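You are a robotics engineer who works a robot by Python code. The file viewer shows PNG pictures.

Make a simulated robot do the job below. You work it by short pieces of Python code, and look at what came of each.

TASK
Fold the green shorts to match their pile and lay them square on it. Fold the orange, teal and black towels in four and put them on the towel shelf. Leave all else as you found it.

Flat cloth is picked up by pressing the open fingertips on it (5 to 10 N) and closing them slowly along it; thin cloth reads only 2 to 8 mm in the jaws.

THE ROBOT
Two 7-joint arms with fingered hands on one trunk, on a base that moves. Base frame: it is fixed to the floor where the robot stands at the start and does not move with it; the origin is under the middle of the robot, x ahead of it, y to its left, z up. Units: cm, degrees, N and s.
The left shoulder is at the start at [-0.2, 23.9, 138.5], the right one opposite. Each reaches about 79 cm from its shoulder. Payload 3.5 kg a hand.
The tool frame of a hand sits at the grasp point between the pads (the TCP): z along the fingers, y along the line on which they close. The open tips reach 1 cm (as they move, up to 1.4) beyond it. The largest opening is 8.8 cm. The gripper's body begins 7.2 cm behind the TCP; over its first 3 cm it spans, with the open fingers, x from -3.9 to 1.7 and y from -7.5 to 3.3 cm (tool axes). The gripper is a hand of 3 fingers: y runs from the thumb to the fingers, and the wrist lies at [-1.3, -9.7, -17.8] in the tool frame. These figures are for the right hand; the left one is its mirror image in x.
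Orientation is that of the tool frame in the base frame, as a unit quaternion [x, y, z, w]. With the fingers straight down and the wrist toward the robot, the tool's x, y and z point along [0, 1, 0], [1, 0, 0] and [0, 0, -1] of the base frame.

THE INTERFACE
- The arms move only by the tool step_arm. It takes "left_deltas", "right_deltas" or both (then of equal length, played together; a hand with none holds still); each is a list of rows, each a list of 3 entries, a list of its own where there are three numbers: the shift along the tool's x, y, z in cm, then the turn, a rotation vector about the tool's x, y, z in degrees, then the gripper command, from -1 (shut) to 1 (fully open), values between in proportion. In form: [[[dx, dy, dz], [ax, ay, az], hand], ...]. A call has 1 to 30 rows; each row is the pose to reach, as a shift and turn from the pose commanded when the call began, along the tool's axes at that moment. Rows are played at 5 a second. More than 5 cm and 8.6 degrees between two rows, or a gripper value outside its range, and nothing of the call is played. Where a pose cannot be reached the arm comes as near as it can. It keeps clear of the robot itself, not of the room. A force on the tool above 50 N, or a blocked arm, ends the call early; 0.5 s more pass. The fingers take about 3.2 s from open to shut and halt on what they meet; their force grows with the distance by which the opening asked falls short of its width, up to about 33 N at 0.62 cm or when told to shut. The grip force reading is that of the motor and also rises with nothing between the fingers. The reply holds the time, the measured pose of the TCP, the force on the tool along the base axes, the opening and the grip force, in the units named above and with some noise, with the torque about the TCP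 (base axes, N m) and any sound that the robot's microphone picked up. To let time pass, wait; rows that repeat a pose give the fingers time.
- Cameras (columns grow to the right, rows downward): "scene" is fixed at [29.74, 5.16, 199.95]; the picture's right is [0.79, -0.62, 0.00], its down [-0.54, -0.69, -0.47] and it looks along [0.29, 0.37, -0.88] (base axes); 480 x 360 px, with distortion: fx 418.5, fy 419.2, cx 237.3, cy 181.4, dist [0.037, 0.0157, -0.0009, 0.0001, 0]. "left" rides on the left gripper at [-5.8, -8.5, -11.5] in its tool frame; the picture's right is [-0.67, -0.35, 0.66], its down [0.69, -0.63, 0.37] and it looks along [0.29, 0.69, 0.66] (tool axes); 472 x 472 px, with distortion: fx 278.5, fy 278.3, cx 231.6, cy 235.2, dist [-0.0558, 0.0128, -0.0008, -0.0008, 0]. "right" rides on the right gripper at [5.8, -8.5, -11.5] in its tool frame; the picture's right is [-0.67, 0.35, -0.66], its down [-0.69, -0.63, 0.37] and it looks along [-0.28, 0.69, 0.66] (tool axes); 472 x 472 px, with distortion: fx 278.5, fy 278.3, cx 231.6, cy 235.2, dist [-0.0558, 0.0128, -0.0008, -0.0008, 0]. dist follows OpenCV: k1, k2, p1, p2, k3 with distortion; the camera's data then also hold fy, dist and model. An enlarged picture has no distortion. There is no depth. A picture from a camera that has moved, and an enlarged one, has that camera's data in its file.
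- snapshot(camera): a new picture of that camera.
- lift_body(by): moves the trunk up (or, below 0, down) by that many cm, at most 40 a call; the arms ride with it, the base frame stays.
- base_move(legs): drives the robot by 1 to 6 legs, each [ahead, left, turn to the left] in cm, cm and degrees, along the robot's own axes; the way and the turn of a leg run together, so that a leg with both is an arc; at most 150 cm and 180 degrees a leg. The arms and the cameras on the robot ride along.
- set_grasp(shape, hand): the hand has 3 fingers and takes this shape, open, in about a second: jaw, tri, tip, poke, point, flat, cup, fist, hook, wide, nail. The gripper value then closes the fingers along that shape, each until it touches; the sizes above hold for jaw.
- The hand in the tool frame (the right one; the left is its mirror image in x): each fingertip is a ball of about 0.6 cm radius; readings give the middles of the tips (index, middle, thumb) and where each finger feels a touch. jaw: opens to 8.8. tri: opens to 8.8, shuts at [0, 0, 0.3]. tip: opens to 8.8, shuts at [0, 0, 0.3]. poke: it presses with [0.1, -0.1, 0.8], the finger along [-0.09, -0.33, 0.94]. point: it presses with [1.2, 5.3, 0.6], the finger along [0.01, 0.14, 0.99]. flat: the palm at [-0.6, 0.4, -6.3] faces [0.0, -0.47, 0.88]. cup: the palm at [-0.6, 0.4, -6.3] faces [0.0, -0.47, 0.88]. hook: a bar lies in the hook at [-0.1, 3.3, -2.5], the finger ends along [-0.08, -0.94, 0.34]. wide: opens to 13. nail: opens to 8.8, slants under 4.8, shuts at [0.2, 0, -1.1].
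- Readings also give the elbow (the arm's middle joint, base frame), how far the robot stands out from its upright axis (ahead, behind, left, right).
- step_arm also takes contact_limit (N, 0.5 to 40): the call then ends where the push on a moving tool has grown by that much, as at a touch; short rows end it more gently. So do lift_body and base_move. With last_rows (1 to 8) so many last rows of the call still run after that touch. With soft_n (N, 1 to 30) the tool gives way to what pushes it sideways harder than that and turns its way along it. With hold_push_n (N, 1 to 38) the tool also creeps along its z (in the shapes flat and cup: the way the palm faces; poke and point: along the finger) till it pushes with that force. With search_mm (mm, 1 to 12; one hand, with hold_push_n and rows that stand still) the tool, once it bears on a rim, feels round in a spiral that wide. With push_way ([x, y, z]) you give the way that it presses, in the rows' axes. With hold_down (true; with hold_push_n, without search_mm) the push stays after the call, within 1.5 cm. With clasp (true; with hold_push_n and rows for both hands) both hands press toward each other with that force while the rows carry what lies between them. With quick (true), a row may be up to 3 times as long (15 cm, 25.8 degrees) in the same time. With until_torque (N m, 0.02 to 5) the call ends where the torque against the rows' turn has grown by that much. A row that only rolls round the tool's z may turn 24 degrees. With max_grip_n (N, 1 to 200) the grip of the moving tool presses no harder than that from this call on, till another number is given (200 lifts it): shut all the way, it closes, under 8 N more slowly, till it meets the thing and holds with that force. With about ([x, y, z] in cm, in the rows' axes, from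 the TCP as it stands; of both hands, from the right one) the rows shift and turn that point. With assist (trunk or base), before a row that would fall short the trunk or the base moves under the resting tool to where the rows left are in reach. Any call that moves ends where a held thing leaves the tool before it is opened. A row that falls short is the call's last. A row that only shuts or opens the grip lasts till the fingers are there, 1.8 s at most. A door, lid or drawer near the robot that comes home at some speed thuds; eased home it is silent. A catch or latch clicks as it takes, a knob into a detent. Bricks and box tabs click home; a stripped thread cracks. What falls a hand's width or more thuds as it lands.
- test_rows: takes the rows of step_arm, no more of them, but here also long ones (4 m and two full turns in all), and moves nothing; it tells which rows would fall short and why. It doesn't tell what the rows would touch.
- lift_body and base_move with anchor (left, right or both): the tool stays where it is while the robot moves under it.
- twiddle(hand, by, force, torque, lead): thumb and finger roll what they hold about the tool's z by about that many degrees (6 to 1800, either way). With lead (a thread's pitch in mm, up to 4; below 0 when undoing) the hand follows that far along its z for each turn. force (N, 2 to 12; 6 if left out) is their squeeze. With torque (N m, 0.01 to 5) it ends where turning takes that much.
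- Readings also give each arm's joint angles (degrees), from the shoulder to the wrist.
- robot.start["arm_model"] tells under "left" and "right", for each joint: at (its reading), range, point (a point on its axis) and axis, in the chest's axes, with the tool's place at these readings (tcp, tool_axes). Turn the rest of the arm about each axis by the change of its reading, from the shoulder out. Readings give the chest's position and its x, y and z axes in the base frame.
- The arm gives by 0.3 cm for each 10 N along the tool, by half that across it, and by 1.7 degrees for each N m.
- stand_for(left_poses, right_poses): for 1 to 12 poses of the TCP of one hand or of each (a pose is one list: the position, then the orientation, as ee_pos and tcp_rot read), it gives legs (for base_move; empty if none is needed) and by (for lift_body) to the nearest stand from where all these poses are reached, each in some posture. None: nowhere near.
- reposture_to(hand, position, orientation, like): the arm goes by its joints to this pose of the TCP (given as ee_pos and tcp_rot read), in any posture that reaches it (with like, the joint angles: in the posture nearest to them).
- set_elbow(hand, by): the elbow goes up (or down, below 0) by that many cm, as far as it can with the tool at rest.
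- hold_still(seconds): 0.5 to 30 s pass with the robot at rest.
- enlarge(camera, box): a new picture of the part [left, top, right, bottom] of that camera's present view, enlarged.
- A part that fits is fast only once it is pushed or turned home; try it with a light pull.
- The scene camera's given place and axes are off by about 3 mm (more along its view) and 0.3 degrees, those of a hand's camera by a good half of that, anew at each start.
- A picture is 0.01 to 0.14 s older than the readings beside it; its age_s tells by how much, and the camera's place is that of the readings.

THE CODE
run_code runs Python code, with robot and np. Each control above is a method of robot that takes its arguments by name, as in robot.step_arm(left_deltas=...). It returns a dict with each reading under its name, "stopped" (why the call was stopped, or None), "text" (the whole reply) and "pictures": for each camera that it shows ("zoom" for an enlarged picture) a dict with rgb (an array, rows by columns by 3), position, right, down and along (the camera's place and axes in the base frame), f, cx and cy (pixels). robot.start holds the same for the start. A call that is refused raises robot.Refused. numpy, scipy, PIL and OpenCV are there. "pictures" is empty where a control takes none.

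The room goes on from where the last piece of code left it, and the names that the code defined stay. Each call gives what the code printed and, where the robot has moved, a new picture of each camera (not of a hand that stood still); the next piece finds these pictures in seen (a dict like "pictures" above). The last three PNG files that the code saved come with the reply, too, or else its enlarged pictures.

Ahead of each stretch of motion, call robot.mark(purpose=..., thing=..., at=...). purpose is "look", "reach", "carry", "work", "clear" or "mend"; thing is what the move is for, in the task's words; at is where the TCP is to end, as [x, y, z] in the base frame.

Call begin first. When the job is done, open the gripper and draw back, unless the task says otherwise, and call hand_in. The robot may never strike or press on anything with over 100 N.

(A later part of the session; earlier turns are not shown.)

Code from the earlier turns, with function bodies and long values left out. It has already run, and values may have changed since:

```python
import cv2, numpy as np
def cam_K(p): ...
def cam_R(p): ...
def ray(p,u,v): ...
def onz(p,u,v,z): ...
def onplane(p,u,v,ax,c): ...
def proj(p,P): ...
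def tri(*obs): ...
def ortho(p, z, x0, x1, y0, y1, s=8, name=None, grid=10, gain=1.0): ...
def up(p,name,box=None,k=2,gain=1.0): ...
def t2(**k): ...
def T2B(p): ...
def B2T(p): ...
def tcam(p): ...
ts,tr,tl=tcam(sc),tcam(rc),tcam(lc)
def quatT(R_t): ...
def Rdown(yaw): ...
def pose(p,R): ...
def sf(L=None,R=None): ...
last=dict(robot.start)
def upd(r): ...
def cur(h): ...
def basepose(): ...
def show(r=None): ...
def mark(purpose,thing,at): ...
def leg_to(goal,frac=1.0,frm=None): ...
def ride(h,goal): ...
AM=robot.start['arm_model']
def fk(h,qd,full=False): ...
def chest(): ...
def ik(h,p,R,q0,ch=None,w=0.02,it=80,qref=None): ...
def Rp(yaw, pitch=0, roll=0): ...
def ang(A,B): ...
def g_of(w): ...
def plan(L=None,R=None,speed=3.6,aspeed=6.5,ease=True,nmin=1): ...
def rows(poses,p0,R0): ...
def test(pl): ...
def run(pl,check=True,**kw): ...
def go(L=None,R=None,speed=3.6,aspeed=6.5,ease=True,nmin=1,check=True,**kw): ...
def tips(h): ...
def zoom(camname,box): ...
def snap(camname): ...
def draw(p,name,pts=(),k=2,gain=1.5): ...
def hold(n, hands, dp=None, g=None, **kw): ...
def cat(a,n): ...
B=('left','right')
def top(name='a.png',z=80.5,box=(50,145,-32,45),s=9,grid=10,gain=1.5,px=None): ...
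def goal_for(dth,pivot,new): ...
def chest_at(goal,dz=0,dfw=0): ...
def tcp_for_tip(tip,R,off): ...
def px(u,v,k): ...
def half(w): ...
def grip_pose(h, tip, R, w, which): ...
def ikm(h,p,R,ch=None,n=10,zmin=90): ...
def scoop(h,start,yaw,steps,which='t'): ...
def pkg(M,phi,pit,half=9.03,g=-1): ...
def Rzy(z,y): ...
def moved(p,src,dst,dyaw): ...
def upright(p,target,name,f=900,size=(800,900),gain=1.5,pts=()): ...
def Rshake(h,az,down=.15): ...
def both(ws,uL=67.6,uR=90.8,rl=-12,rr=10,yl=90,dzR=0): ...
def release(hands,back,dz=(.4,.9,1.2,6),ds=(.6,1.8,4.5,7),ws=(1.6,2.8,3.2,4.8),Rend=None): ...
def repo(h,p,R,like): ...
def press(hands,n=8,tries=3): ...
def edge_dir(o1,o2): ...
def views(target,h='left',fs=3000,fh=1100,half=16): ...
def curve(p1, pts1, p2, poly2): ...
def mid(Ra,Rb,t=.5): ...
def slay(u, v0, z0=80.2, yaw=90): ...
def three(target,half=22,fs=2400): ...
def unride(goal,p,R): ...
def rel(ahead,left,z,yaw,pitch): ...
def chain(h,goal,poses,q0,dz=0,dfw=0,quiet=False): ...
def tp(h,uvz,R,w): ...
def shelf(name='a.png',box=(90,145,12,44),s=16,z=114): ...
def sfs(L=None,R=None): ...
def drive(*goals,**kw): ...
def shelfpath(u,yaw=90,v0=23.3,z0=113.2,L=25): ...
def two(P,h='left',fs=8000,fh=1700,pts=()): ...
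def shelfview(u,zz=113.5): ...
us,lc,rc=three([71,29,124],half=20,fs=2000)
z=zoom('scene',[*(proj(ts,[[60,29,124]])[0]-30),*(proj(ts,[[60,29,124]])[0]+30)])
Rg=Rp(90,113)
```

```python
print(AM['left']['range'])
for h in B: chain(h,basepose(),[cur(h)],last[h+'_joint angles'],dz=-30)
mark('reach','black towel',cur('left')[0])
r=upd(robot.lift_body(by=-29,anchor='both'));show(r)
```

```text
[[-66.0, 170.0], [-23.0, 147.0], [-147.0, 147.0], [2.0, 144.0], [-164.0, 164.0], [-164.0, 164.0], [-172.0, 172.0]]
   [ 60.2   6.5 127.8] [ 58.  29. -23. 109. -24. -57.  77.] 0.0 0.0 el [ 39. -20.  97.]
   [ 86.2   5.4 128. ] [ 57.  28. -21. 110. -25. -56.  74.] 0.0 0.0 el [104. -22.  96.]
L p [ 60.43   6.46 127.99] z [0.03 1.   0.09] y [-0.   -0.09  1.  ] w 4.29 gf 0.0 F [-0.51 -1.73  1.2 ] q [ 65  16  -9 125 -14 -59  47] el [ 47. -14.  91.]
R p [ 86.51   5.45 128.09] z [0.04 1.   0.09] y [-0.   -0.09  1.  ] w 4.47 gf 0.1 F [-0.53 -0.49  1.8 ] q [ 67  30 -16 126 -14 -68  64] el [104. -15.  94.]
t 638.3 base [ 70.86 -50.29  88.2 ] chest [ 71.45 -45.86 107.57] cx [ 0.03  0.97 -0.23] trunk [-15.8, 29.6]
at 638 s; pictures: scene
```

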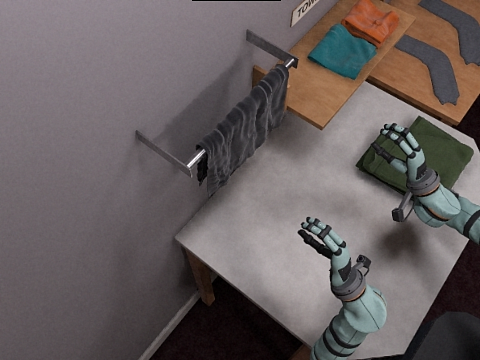

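```python
Rg=Rp(90,112)
for base in ([71,-46,90],[71,-44,90]):
    print(base)
    for h,u in (('left',59.5),('right',82.3)):
        ps=[([u,17,122],Rp(90,100)),([u,23,117.5],Rp(90,106)),tp(h,[u,29.6,115.5],Rg,4.4)[:2],tp(h,[u,29.6,119.5],Rg,4.4)[:2],([u,20,126],Rp(90,95))]
        chain(h,base,ps,last[h+'_joint angles'])
```

```text
[71, -46, 90]
   [ 59.5  17.  122. ] [ 57.  10.  -7. 110. -48. -31.  62.] 0.0 0.0 el [ 48. -13.  87.]
   [ 59.5  23.  117.5] [ 64.  29. -28.  90. -75. -51. 121.] 0.0 0.0 el [ 40. -11.  92.]
   [ 59.5  28.3 118. ] [ 77.  31. -42.  67. -77. -66. 147.] 0.0 0.0 el [42. -8. 98.]
   [ 59.5  28.3 122. ] [ 80.  32. -41.  68. -75. -62. 143.] 0.0 0.0 el [ 41.  -7. 100.]
   [ 59.5  20.  126. ] [ 73.  37. -27. 104. -28. -59.  87.] 0.0 0.0 el [38. -9. 98.]
   [ 82.3  17.  122. ] [ 62.  25. -22. 109. -47. -49.  84.] 0.0 0.0 el [102. -11.  91.]
   [ 82.3  23.  117.5] [ 66.  28. -31.  89. -72. -54. 121.] 0.0 0.1 el [103. -10.  93.]
   [ 82.3  28.3 118. ] [ 80.  31. -47.  66. -72. -70. 148.] 0.0 0.0 el [101.  -7.  99.]
   [ 82.3  28.3 122. ] [ 83.  33. -47.  67. -68. -67. 144.] 0.0 0.0 el [101.  -7. 101.]
   [ 82.3  20.  126. ] [ 77.  39. -34. 103. -26. -64.  94.] 0.0 0.0 el [106.  -8. 100.]
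[71, -44, 90]
   [ 59.5  17.  122. ] [ 55.  11.  -9. 115. -45. -34.  60.] 0.0 0.0 el [ 47. -12.  86.]
   [ 59.5  23.  117.5] [ 60.  28. -26.  96. -74. -49. 115.] 0.0 0.0 el [ 40. -10.  91.]
   [ 59.5  28.3 118. ] [ 73.  32. -39.  75. -77. -64. 142.] 0.0 0.0 el [40. -6. 97.]
   [ 59.5  28.3 122. ] [ 76.  33. -38.  76. -74. -61. 137.] 0.0 0.0 el [40. -6. 98.]
   [ 59.5  20.  126. ] [ 71.  35. -25. 109. -26. -60.  83.] 0.0 0.0 el [38. -7. 97.]
   [ 82.3  17.  122. ] [ 61.  25. -22. 114. -44. -52.  81.] 0.0 0.0 el [102. -10.  90.]
   [ 82.3  23.  117.5] [ 61.  25. -26.  94. -75. -49. 114.] 0.0 0.1 el [102. -10.  90.]
   [ 82.3  28.3 118. ] [ 76.  32. -45.  73. -72. -69. 142.] 0.0 0.0 el [102.  -6.  98.]
   [ 82.3  28.3 122. ] [ 80.  34. -44.  74. -68. -66. 138.] 0.0 0.0 el [103.  -5. 100.]
   [ 82.3  20.  126. ] [ 75.  38. -32. 108. -24. -66.  90.] 0.0 0.0 el [106.  -6.  99.]
at 638 s; pictures: none, as the robot has not moved
```

```python
def appr(h,u): return [([u+(.4 if h=='left' else 1.5),17,124.5],Rp(90,100),g_of(4.4)),([u,23,117.3],Rp(90,105),g_of(4.4))]
Lp=appr('left',59.5);Rr=appr('right',82.3)
def rest(h,u): return [tp(h,[u,29.6,115.3],Rg,4.4),tp(h,[u,29.6,119.5],Rg,4.4)]
print(test(plan(L=Lp+rest('left',59.5),R=Rr+rest('right',82.3))))
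for h,ps in (('left',Lp+rest('left',59.5)),('right',Rr+rest('right',82.3))):
    chain(h,basepose(),[a[:2] for a in ps],last[h+'_joint angles'])
```

```text
every row is in reach
   [ 59.9  17.  124.5] [ 64.  11.  -3. 101. -50. -27.  63.] 0.0 0.0 el [ 49. -15.  90.]
   [ 59.5  23.  117.3] [ 68.  31. -30.  80. -76. -53. 129.] 0.0 0.0 el [ 41. -13.  94.]
   [ 59.5  28.3 117.8] [ 83.  29. -46.  51. -78. -69. 159.] 0.0 0.0 el [ 45. -10. 101.]
   [ 59.5  28.3 122. ] [ 86.  31. -46.  53. -75. -65. 155.] 0.0 0.0 el [ 44.  -9. 103.]
   [ 83.8  17.  124.5] [ 69.  24. -20.  97. -51. -42.  88.] 0.0 0.0 el [101. -14.  94.]
   [ 82.3  23.  117.3] [ 76.  29. -42.  74. -69. -61. 134.] 0.0 0.0 el [102. -13.  97.]
   [ 82.3  28.3 117.8] [ 90.  22. -56.  39. -72. -74. 166.] 0.0 0.0 el [ 96. -11. 103.]
   [ 82.3  28.3 122. ] [ 94.  24. -56.  41. -70. -70. 162.] 0.0 0.0 el [ 96. -10. 105.]
at 638 s; pictures: scene
```

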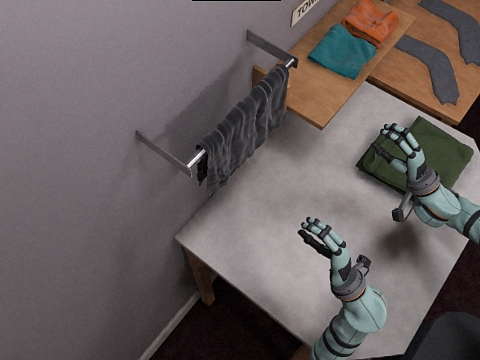

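```python
mark('reach','black towel',[59.5,23,117.3])
r=go(L=Lp,R=Rr);show(r)
def hv(h,P,name,f=1100,half_=7,pts=(),gain=2):
    hc=snap(h);uv=proj(hc,[P])[0];d=np.linalg.norm(np.array(hc['position'])-P);s=min(236,278*half_*1.3/d)
    x0=np.clip(uv[0]-s,0,472-2*s);y0=np.clip(uv[1]-s,0,472-2*s)
    return upright(zoom(h,[x0,y0,x0+2*s,y0+2*s]),P,name,f=f,size=(800,800),pts=pts,gain=gain)
ul=hv('left',np.array([59,28.5,118]),'b.png',pts=tips('left'));ur=hv('right',np.array([83,28.5,117]),'c.png',pts=tips('right'))
uv=proj(ts,[[71,28,120]])[0];zs=zoom('scene',[uv[0]-62,uv[1]-62,uv[0]+62,uv[1]+62]);us=upright(zs,[71,28,120],'a.png',f=2900,size=(900,900),gain=1.8,pts=np.r_[tips('left'),tips('right')])
```

```text
> left joints allow a turn about the tool's z of: [280.0, -80.0]
> right joints allow a turn about the tool's z of: [90.0, -150.0]
> stops so far: 2
L p [ 59.42  22.92 117.17] z [0.   0.97 0.26] y [ 0.01 -0.26  0.97] w 4.29 gf 0.1 F [-0.01 -2.67  1.1 ] q [ 63  18 -13  80 -99 -36 127] el [ 46. -15.  91.]
R p [ 82.3   22.95 117.19] z [-0.    0.97  0.26] y [ 0.   -0.26  0.97] w 4.47 gf 0.1 F [-0.91 -0.81  1.1 ] q [ 70  21 -27  74 -86 -48 131] el [ 99. -14.  94.]
t 640.8 base [ 70.86 -50.29  88.2 ] chest [ 71.42 -45.85 107.61] cx [ 0.03  0.97 -0.23] trunk [-15.8, 29.6]
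at 641 s; pictures: scene, right, left, b.png, c.png, a.png
```

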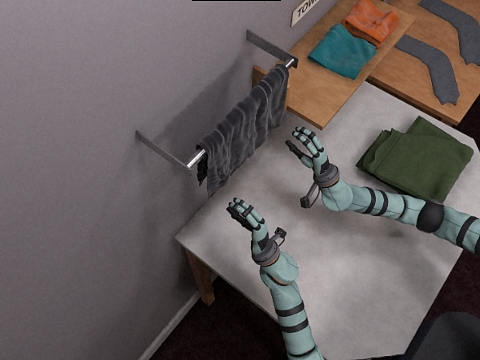

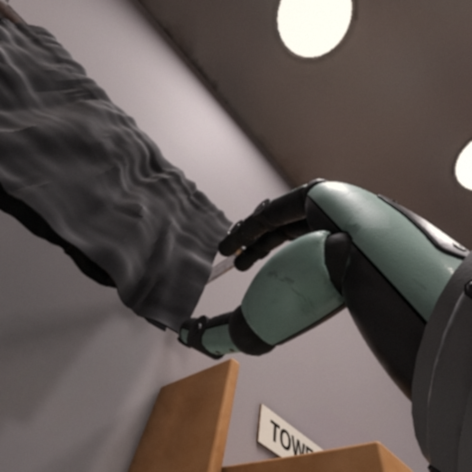

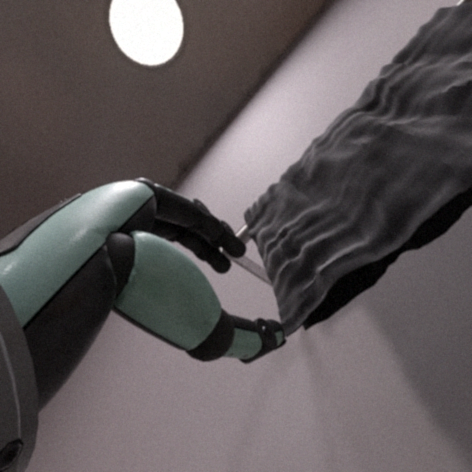

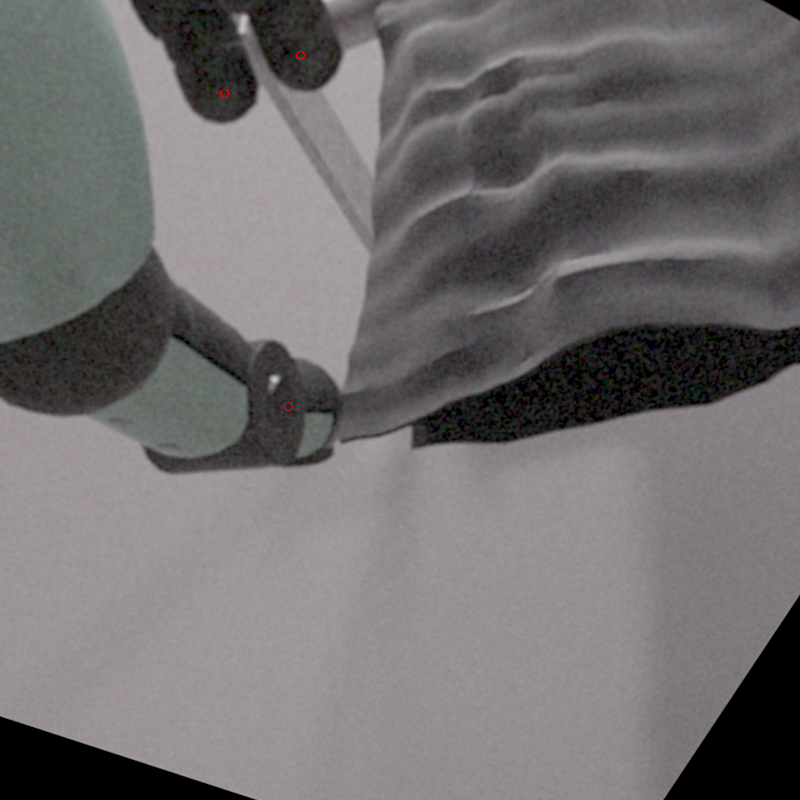

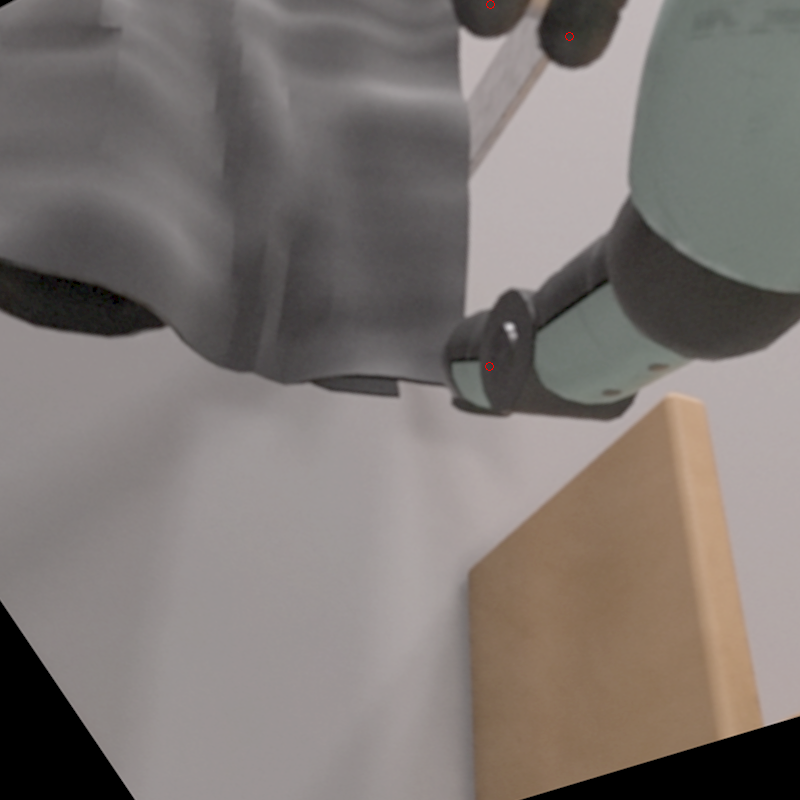

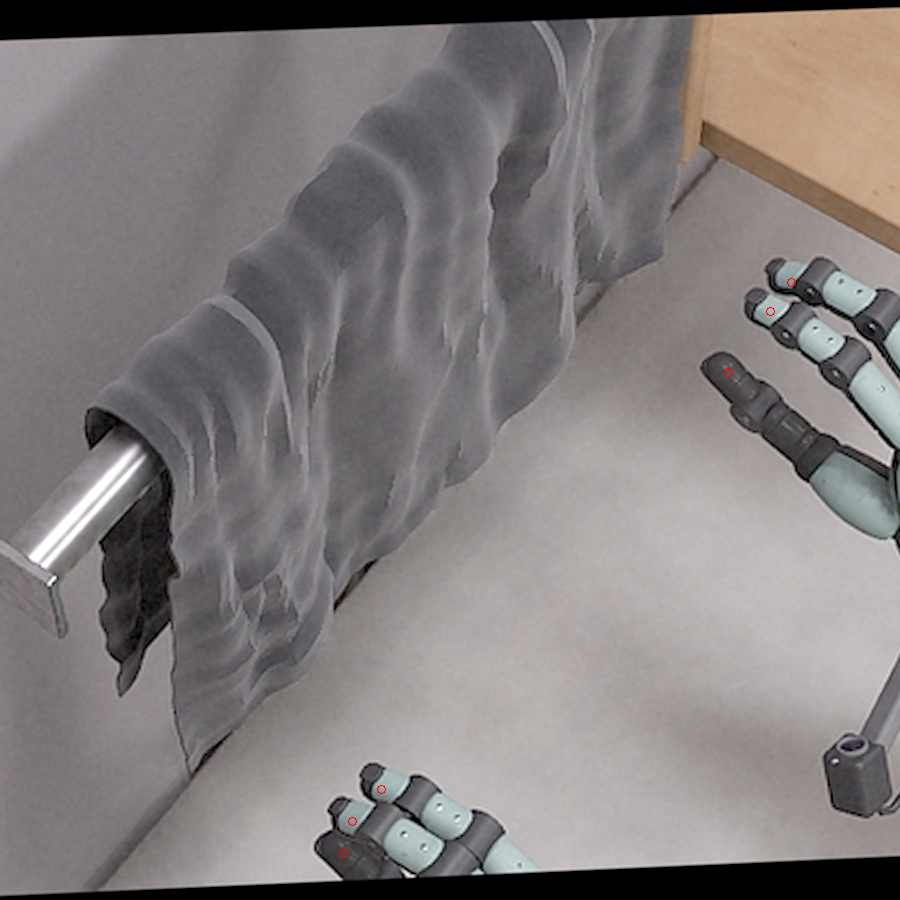

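```python
print('FL',tri((us,190,772),(ul,340,441)),'BL',tri((us,121,696),(ul,412,448)))
a=curve(ul,[(375,436),(410,424),(450,407),(500,385),(560,350),(620,326),(700,324)],us,[(190,772),(212,747),(240,722),(268,694),(298,679),(322,642),(334,608),(350,575),(372,558),(410,530)])
print('right');
a=curve(ur,[(445,385),(400,378),(350,375),(290,383),(230,368),(165,323),(80,285)],us,[(663,256),(640,268),(612,281),(585,284),(576,295),(574,340),(560,372),(530,400),(500,428)])
print('FR corner',[tri((us,663,256),(ur,x,y)) for x,y in ((455,386),(465,388))])
print([onplane(ur,399,396,1,v).round(1) for v in (30,31,32)])
```

```text
FL (array([ 57.81,  28.51, 117.43]), [0.0, 0.0]) BL (array([ 58.06,  31.34, 119.  ]), [0.0, 0.0])
(375, 436) [204. 756.] [ 58.5  28.5 117.4] [0.0, 0.0]
(410, 424) [219. 741.] [ 59.2  28.5 117.4] [0.0, 0.0]
(450, 407) [237. 725.] [ 60.   28.3 117.4] [0.01, 0.01]
(500, 385) [259. 703.] [ 61.   28.2 117.5] [0.0, 0.0]
(560, 350) [292. 682.] [ 62.2  27.8 117.6] [0.01, 0.01]
(620, 326) [312. 657.] [ 63.2  27.8 117.8] [0.01, 0.01]
(700, 324) [327. 627.] [ 64.4  28.1 117.6] [0.0, 0.0]
right
(445, 385) [663. 256.] [ 83.5  27.8 117. ] [0.01, 0.01]
(400, 378) [646. 265.] [ 82.8  28.  117.1] [0.0, 0.0]
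(350, 375) [626. 274.] [ 82.   28.4 117.2] [0.01, 0.01]
(290, 383) [597. 283.] [ 81.1  29.  117.1] [0.0, 0.0]
(230, 368) [576. 297.] [ 80.1  29.2 117.3] [0.0, 0.0]
(165, 323) [574. 335.] [ 78.7  28.3 117.2] [0.0, 0.0]
(80, 285) [561. 370.] [ 77.3  27.9 117.2] [0.01, 0.01]
FR corner [(array([ 83.63,  27.77, 116.97]), [0.09, 0.09]), (array([ 83.73,  27.76, 116.91]), [0.16, 0.16])]
[array([ 83.6,  30. , 118.2]), array([ 84.1,  31. , 119. ]), array([ 84.5,  32. , 119.7])]
at 641 s; pictures: none, as the robot has not moved
```

```python
Rg=Rp(90,113)
def under(h,u,v,z): return [tp(h,[u,27.2,z-2.0],Rp(90,110),4.4),tp(h,[u,v+1.2,z-1.5],Rg,4.4),tp(h,[u,v+1.4,z+.2],Rg,4.2),tp(h,[u,v+1.45,z+1.4],Rg,4.0)]
pl=plan(L=under('left',59.4,28.45,117.4),R=under('right',82.1,28.35,117.1),speed=1.3,aspeed=3)
print(test(pl))
mark('reach','black towel',pl['left'][-1][0])
r=run(pl);show(r);print(tips('left'),tips('right'))
ul=hv('left',tips('left')[2]+[0,-.5,1],'b.png',f=1200,half_=5.5);ur=hv('right',tips('right')[2]+[0,-.5,1],'c.png',f=1200,half_=5.5)
zs=zoom('scene',[uv[0]-62,uv[1]-62,uv[0]+62,uv[1]+62]);us=upright(zs,[71,28,120],'a.png',f=2900,size=(900,900),gain=1.8,pts=np.r_[tips('left'),tips('right')])
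```

```text
every row is in reach
> left joints allow a turn about the tool's z of: [280.0, -20.0]
> right joints allow a turn about the tool's z of: [10.0, -280.0]
> stops so far: 2
L p [ 59.36  28.62 121.14] z [-0.    0.92  0.39] y [-0.01 -0.39  0.92] w 3.97 gf 0.1 F [ 0.1  -2.18  0.2 ] q [  81   21  -21   48 -109  -55  160] el [ 48. -10.  99.]
R p [ 82.08  28.4  120.89] z [0.   0.92 0.4 ] y [-0.   -0.4   0.92] w 4.0 gf 0.0 F [-1.    0.54  1.6 ] q [ 89  17 -33  37 -99 -64 165] el [ 94. -11. 102.]
t 643.6 base [ 70.86 -50.29  88.2 ] chest [ 71.41 -45.8  107.61] cx [ 0.03  0.97 -0.23] trunk [-15.8, 29.6]
[[ 59.85  27.89 123.68]
 [ 58.46  27.96 123.62]
 [ 59.31  29.9  118.84]] [[ 81.62  27.68 123.39]
 [ 82.96  27.62 123.41]
 [ 82.16  29.77 118.59]]
at 644 s; pictures: scene, right, left, b.png, c.png, a.png
```

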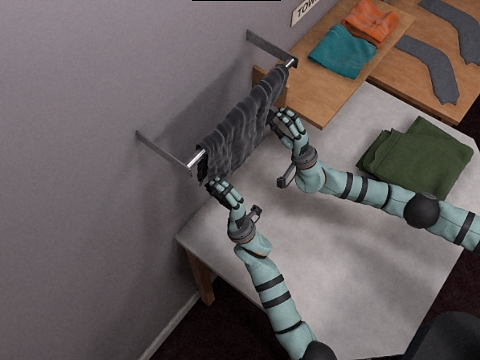

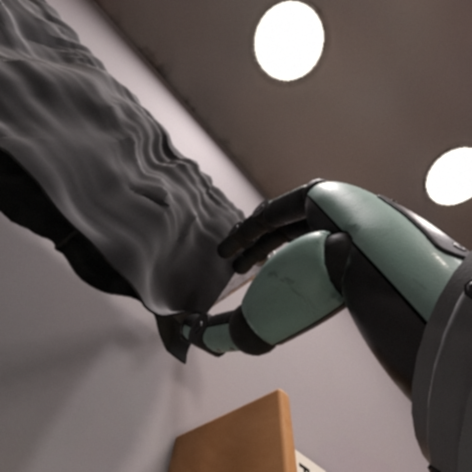

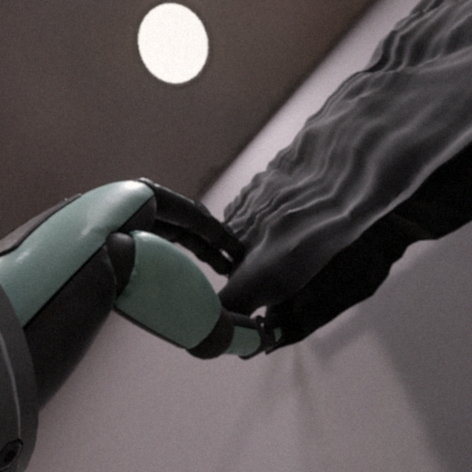

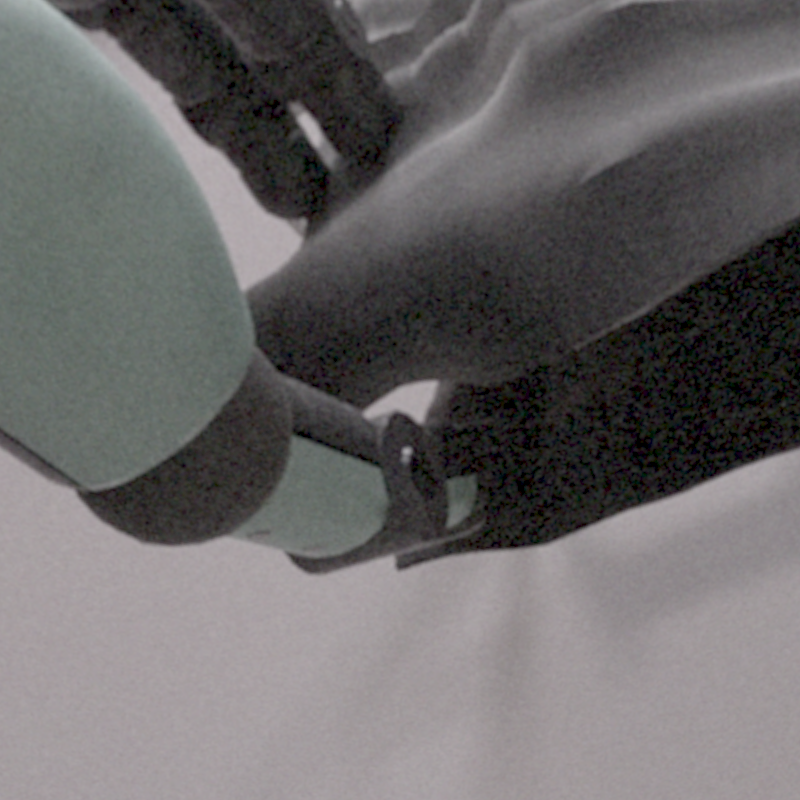

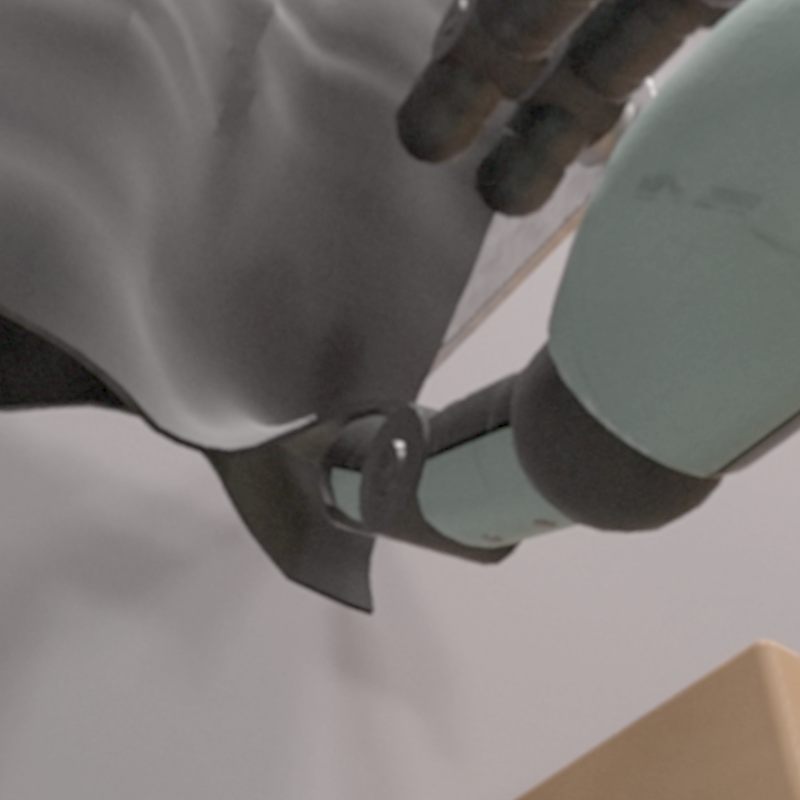

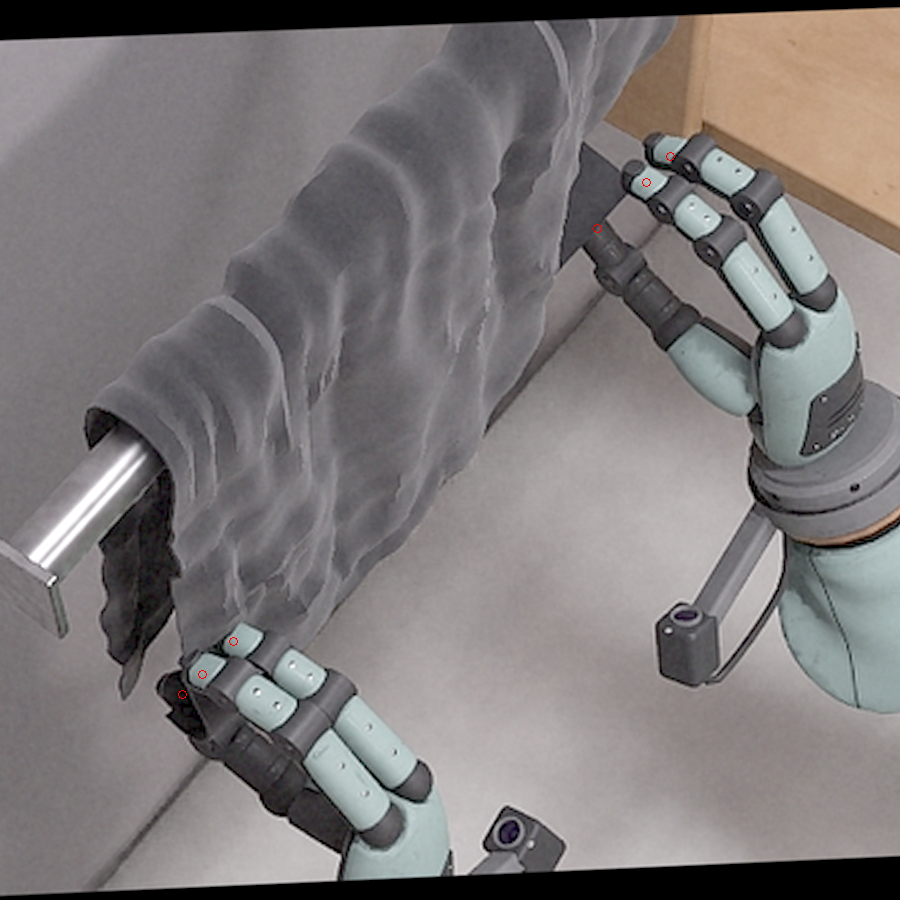

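```python
tl=np.array([59.4,29.9,118.8])
Lc=[tp('left',tl,Rg,w) for w in (3.0,2.0,1.0,0.3)]+[(tp('left',tl,Rg,0.2)[0],Rg,-1)]
Rb=[tp('right',[82.1,28.8,117.4],Rg,4.2),tp('right',[82.1,27.6,115.8],Rp(90,112),4.4),tp('right',[82.1,26.8,114.6],Rp(90,111),4.4),tp('right',[82.1,26.6,114.2],Rp(90,110),4.4),tp('right',[82.1,26.6,114.1],Rp(90,110),4.4)]
pl=cat(plan(L=Lc,R=Rb,speed=.7,aspeed=3),3);print(len(pl['left']),test(pl))
mark('reach','black towel',pl['left'][-1][0])
r=run(pl,max_grip_n=13);show(r);print(tips('left'),tips('right'))
ul=hv('left',tips('left')[2]+[0,-.5,1],'b.png',f=1200,half_=5.5);ur=hv('right',np.array([82.1,28.4,117.5]),'c.png',f=1200,half_=5.5)
zs=zoom('scene',[uv[0]-62,uv[1]-62,uv[0]+62,uv[1]+62]);us=upright(zs,[71,28,120],'a.png',f=2900,size=(900,900),gain=1.8,pts=np.r_[tips('left'),tips('right')])
```

```text
12 every row is in reach
> left joints allow a turn about the tool's z of: [280.0, -10.0]
> right joints allow a turn about the tool's z of: [40.0, -280.0]
> stops so far: 2
L p [ 59.4   29.29 119.42] z [-0.    0.92  0.39] y [ 0.   -0.39  0.92] w 0.52 gf 12.9 F [-0.86 -2.37  1.4 ] q [  81   20  -22   44 -109  -58  164] el [ 48. -10.  99.]
R p [ 82.09  25.48 116.7 ] z [0.   0.94 0.35] y [ 0.   -0.35  0.94] w 4.26 gf 0.0 F [-1.17  0.27  1.3 ] q [ 77  20 -31  57 -95 -58 151] el [ 97. -13.  97.]
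t 647.0 base [ 70.86 -50.29  88.2 ] chest [ 71.41 -45.81 107.61] cx [ 0.03  0.97 -0.23] trunk [-15.8, 29.6]
[[ 60.04  29.17 120.37]
 [ 58.48  29.27 120.  ]
 [ 59.58  29.46 119.1 ]] [[ 81.63  24.87 119.44]
 [ 83.08  24.89 119.4 ]
 [ 82.05  26.63 114.18]]
at 647 s; pictures: scene, right, left, b.png, c.png, a.png
```

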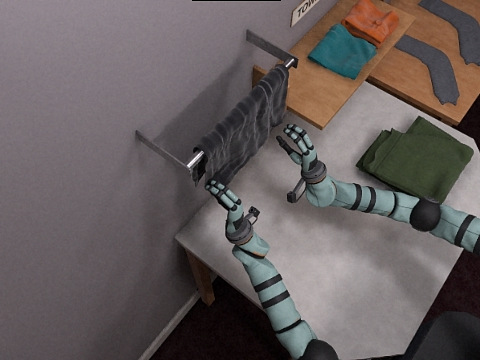

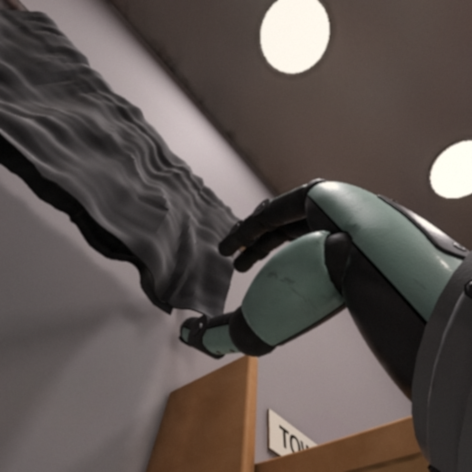

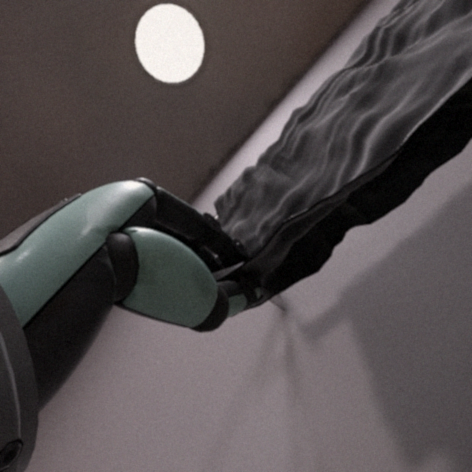

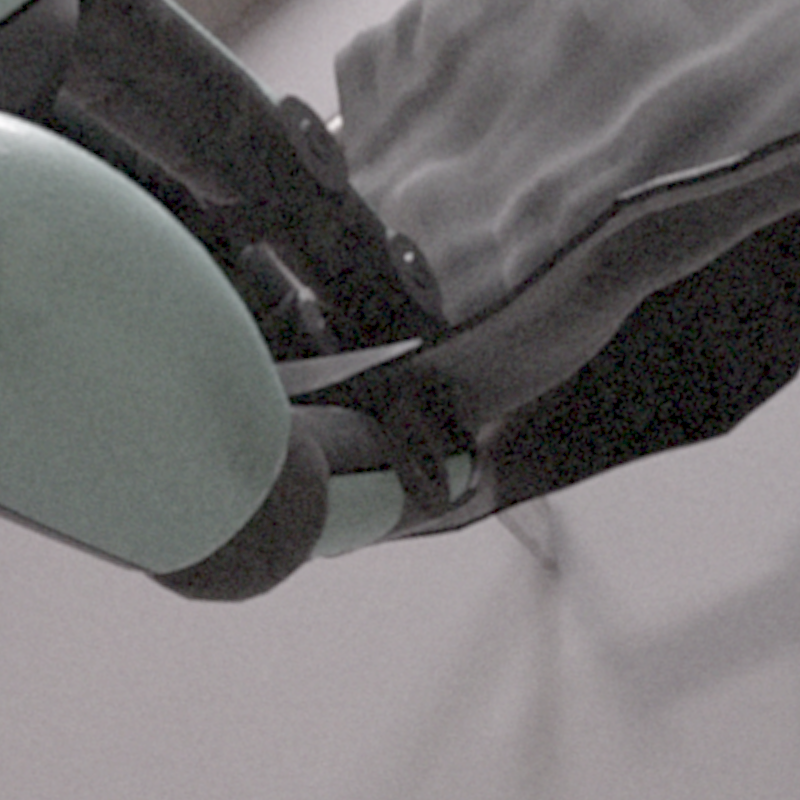

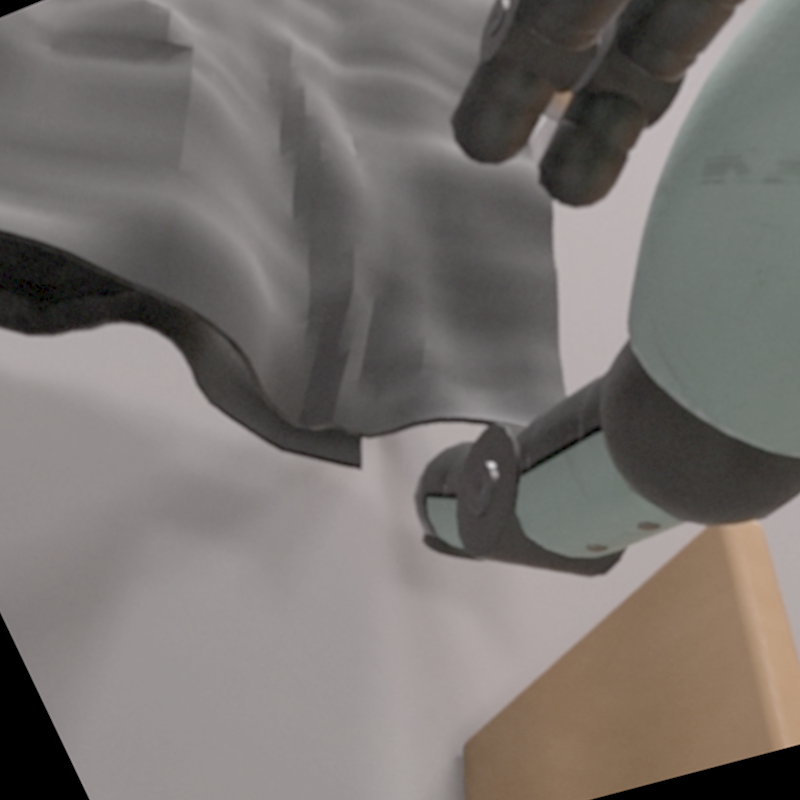

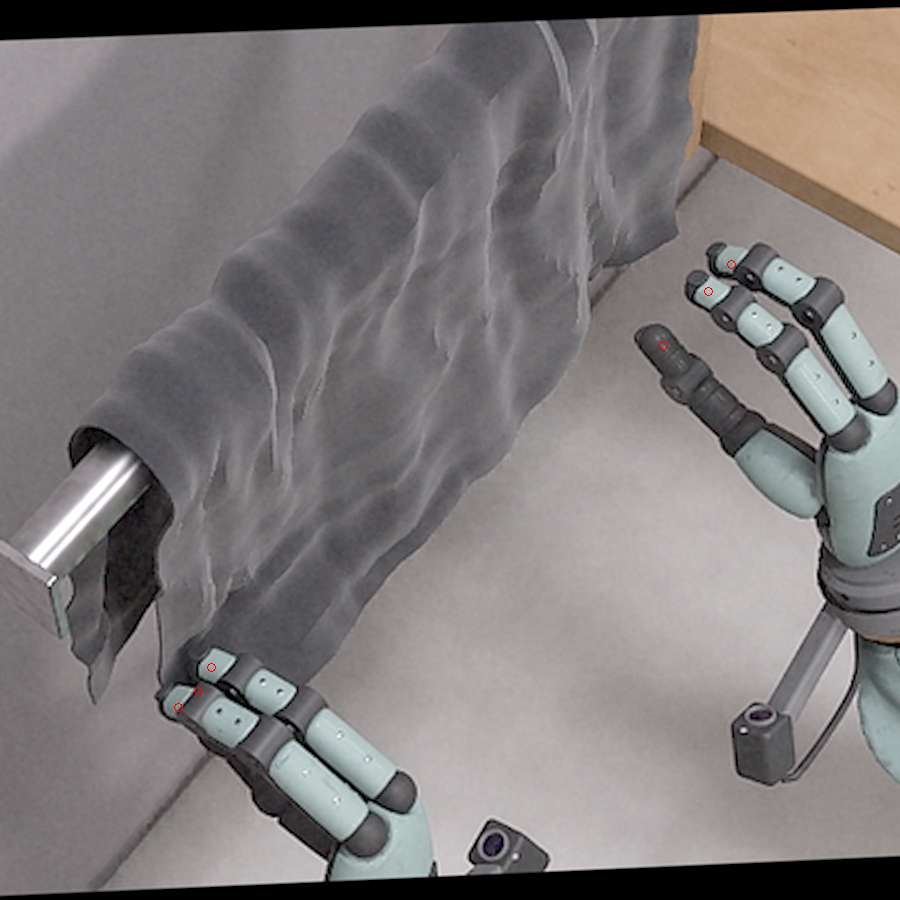

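```python
a=curve(ur,[(520,425),(490,422),(440,420),(400,430),(360,435),(310,425),(270,400),(215,322)],us,[(679,233),(655,250),(630,264),(605,266),(591,275),(589,300),(586,330),(575,360),(550,392)])
print('FR corner',[tri((us,679,233),(ur,x,y)) for x,y in ((555,432),(570,436))])
print([onplane(ur,360,467,1,v).round(1) for v in (30,31,32)])
```

```text
(520, 425) [667. 242.] [ 83.9  27.9 117.4] [0.0, 0.0]
(490, 422) [657. 249.] [ 83.4  28.  117.3] [0.0, 0.0]
(440, 420) [639. 259.] [ 82.7  28.3 117.3] [0.01, 0.01]
(400, 430) [623. 265.] [ 82.3  28.7 117.2] [0.01, 0.01]
(360, 435) [606. 266.] [ 81.8  29.1 117.3] [0.01, 0.01]
(310, 425) [591. 280.] [ 81.   29.2 117.2] [0.0, 0.0]
(270, 400) [588. 307.] [ 80.2  28.7 116.9] [0.0, 0.0]
(215, 322) [585. 332.] [ 79.1  28.1 117.3] [0.0, 0.0]
FR corner [(array([ 84.43,  27.78, 117.39]), [0.02, 0.02]), (array([ 84.56,  27.75, 117.3 ]), [0.08, 0.08])]
[array([ 82.2,  30. , 117.5]), array([ 82.7,  31. , 118.6]), array([ 83.2,  32. , 119.6])]
at 647 s; pictures: none, as the robot has not moved
```

```python
Rg2=Rp(90,112)
W=[tp('right',[82.9,28.2,114.4],Rp(90,110),5.6),tp('right',[83,29.8,115.0],Rp(90,110),6.0),tp('right',[83,30.0,116.8],Rg2,5.8),tp('right',[83,30.0,118.5],Rg2,5.0)]
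pl=plan(R=W,speed=1.0,aspeed=3);print(test(pl))
print(test(plan(R=W+[tp('right',[83,29.7,119],Rg2,.2)])))
mark('mend','black towel',pl['right'][-1][0])
r=run(pl);show(r);print(tips('right'))
ur=hv('right',tips('right')[2]+[0,-.5,1],'c.png',f=1200,half_=5.5)
uv2=proj(ts,[[83,28,119]])[0];zs=zoom('scene',[uv2[0]-24,uv2[1]-24,uv2[0]+24,uv2[1]+24]);us=upright(zs,[83,28,119],'a.png',f=6500,size=(800,800),gain=1.8,pts=tips('right'))
```

```text
every row is in reach
every row is in reach
> right joints allow a turn about the tool's z of: [10.0, -280.0]
> stops so far: 2
L p [ 59.41  29.28 119.43] z [0.   0.92 0.39] y [ 0.   -0.39  0.92] w 0.41 gf 12.8 F [-0.67 -2.41  1.5 ] q [  81   20  -22   44 -109  -58  164] el [ 48. -10.  99.]
R p [ 82.99  28.55 121.27] z [-0.    0.93  0.37] y [-0.   -0.37  0.93] w 4.99 gf 0.0 F [-1.33 -0.41  2.  ] q [ 88  19 -33  41 -97 -60 161] el [ 95. -11. 102.]
t 650.0 base [ 70.86 -50.29  88.2 ] chest [ 71.41 -45.8  107.61] cx [ 0.03  0.97 -0.23] trunk [-15.8, 29.6]
[[ 82.41  27.64 124.21]
 [ 83.99  27.69 124.26]
 [ 83.    29.96 118.46]]
at 650 s; pictures: scene, right, c.png, a.png
```

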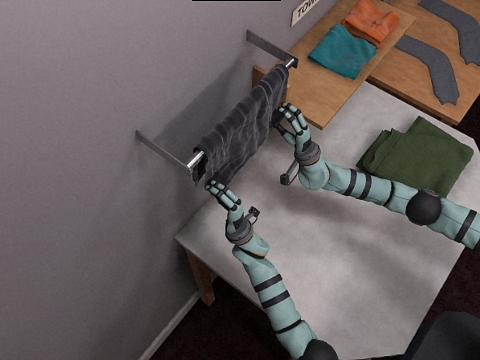

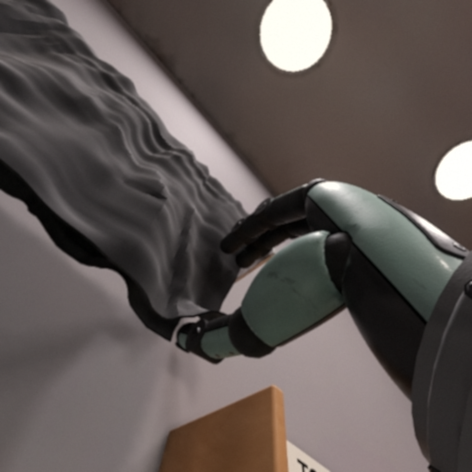

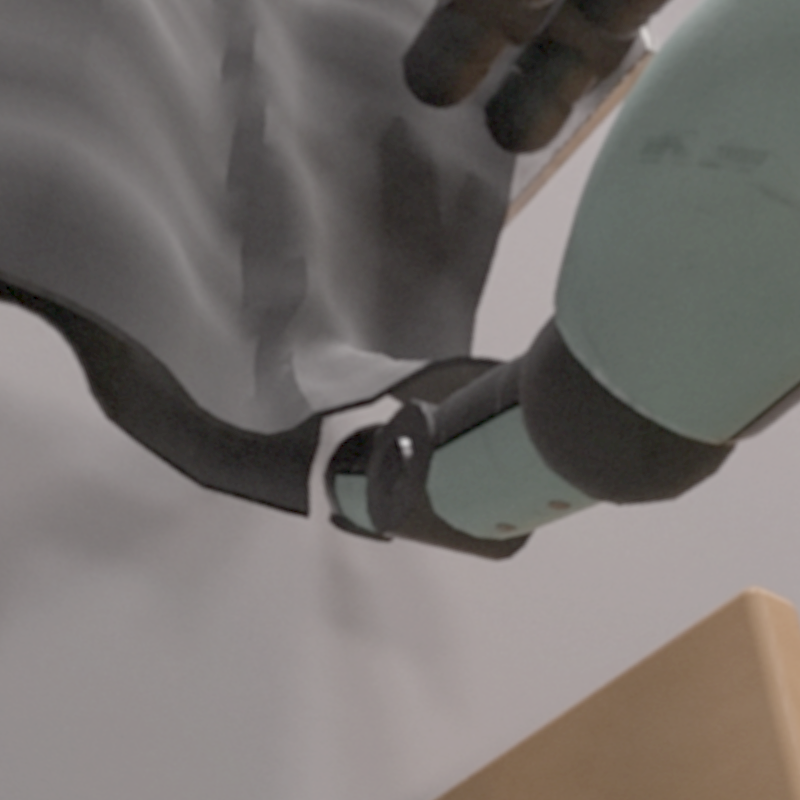

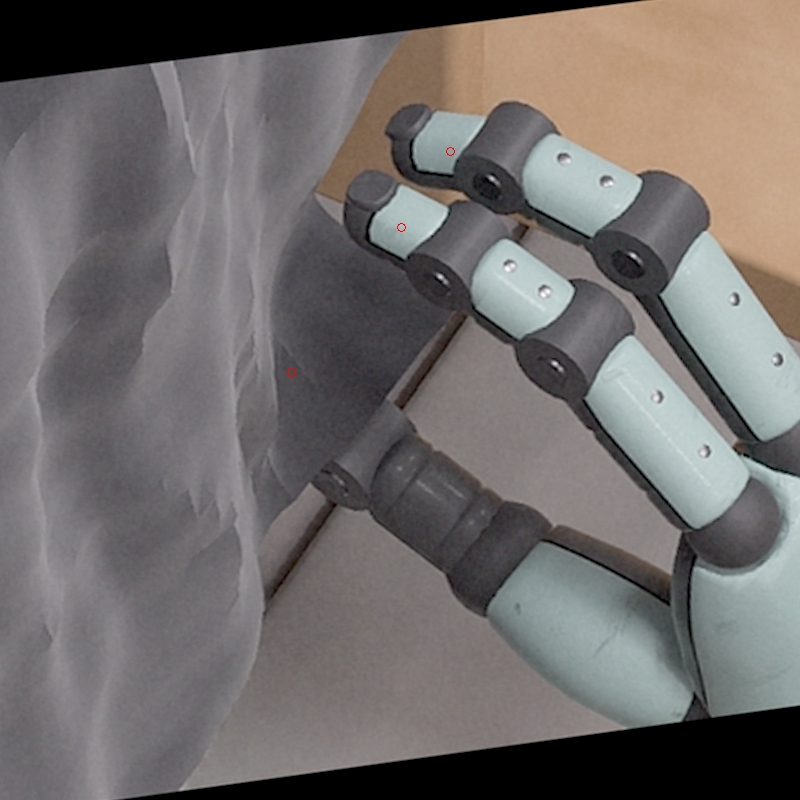

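```python
tr=np.array([83,30.1,118.7])
Rc=[tp('right',tr,Rg2,w) for w in (4.0,3.0,2.0,1.0,0.3)]+[(tp('right',tr,Rg2,0.2)[0],Rg2,-1)]
pl=cat(plan(R=Rc,speed=.35,aspeed=3),3);print(len(pl['right']),test(pl))
mark('reach','black towel',pl['right'][-1][0])
r=run(pl,max_grip_n=13);show(r);print(tips('right'))
ur=hv('right',tips('right')[2]+[0,-.5,1],'c.png',f=1200,half_=5.5)
zs=zoom('scene',[uv2[0]-24,uv2[1]-24,uv2[0]+24,uv2[1]+24]);us=upright(zs,[83,28,119],'a.png',f=6500,size=(800,800),gain=1.8,pts=tips('right'))
```

```text
11 every row is in reach
> right joints allow a turn about the tool's z of: [0.0, -290.0]
> stops so far: 2
L p [ 59.4   29.28 119.43] z [-0.    0.92  0.39] y [ 0.   -0.39  0.92] w 0.41 gf 12.8 F [-0.65 -2.31  0.9 ] q [  81   20  -22   44 -109  -58  164] el [ 48. -10.  99.]
R p [ 82.95  29.61 119.27] z [-0.    0.93  0.38] y [-0.   -0.38  0.93] w 0.29 gf 12.6 F [-1.67 -0.12  2.9 ] q [ 91  16 -34  29 -99 -66 172] el [ 93. -11. 103.]
t 653.2 base [ 70.86 -50.29  88.2 ] chest [ 71.4  -45.79 107.61] cx [ 0.03  0.97 -0.23] trunk [-15.8, 29.6]
[[ 82.64  29.76 119.75]
 [ 83.74  29.6  119.81]
 [ 82.9   30.01 118.76]]
at 653 s; pictures: scene, right, c.png, a.png
```

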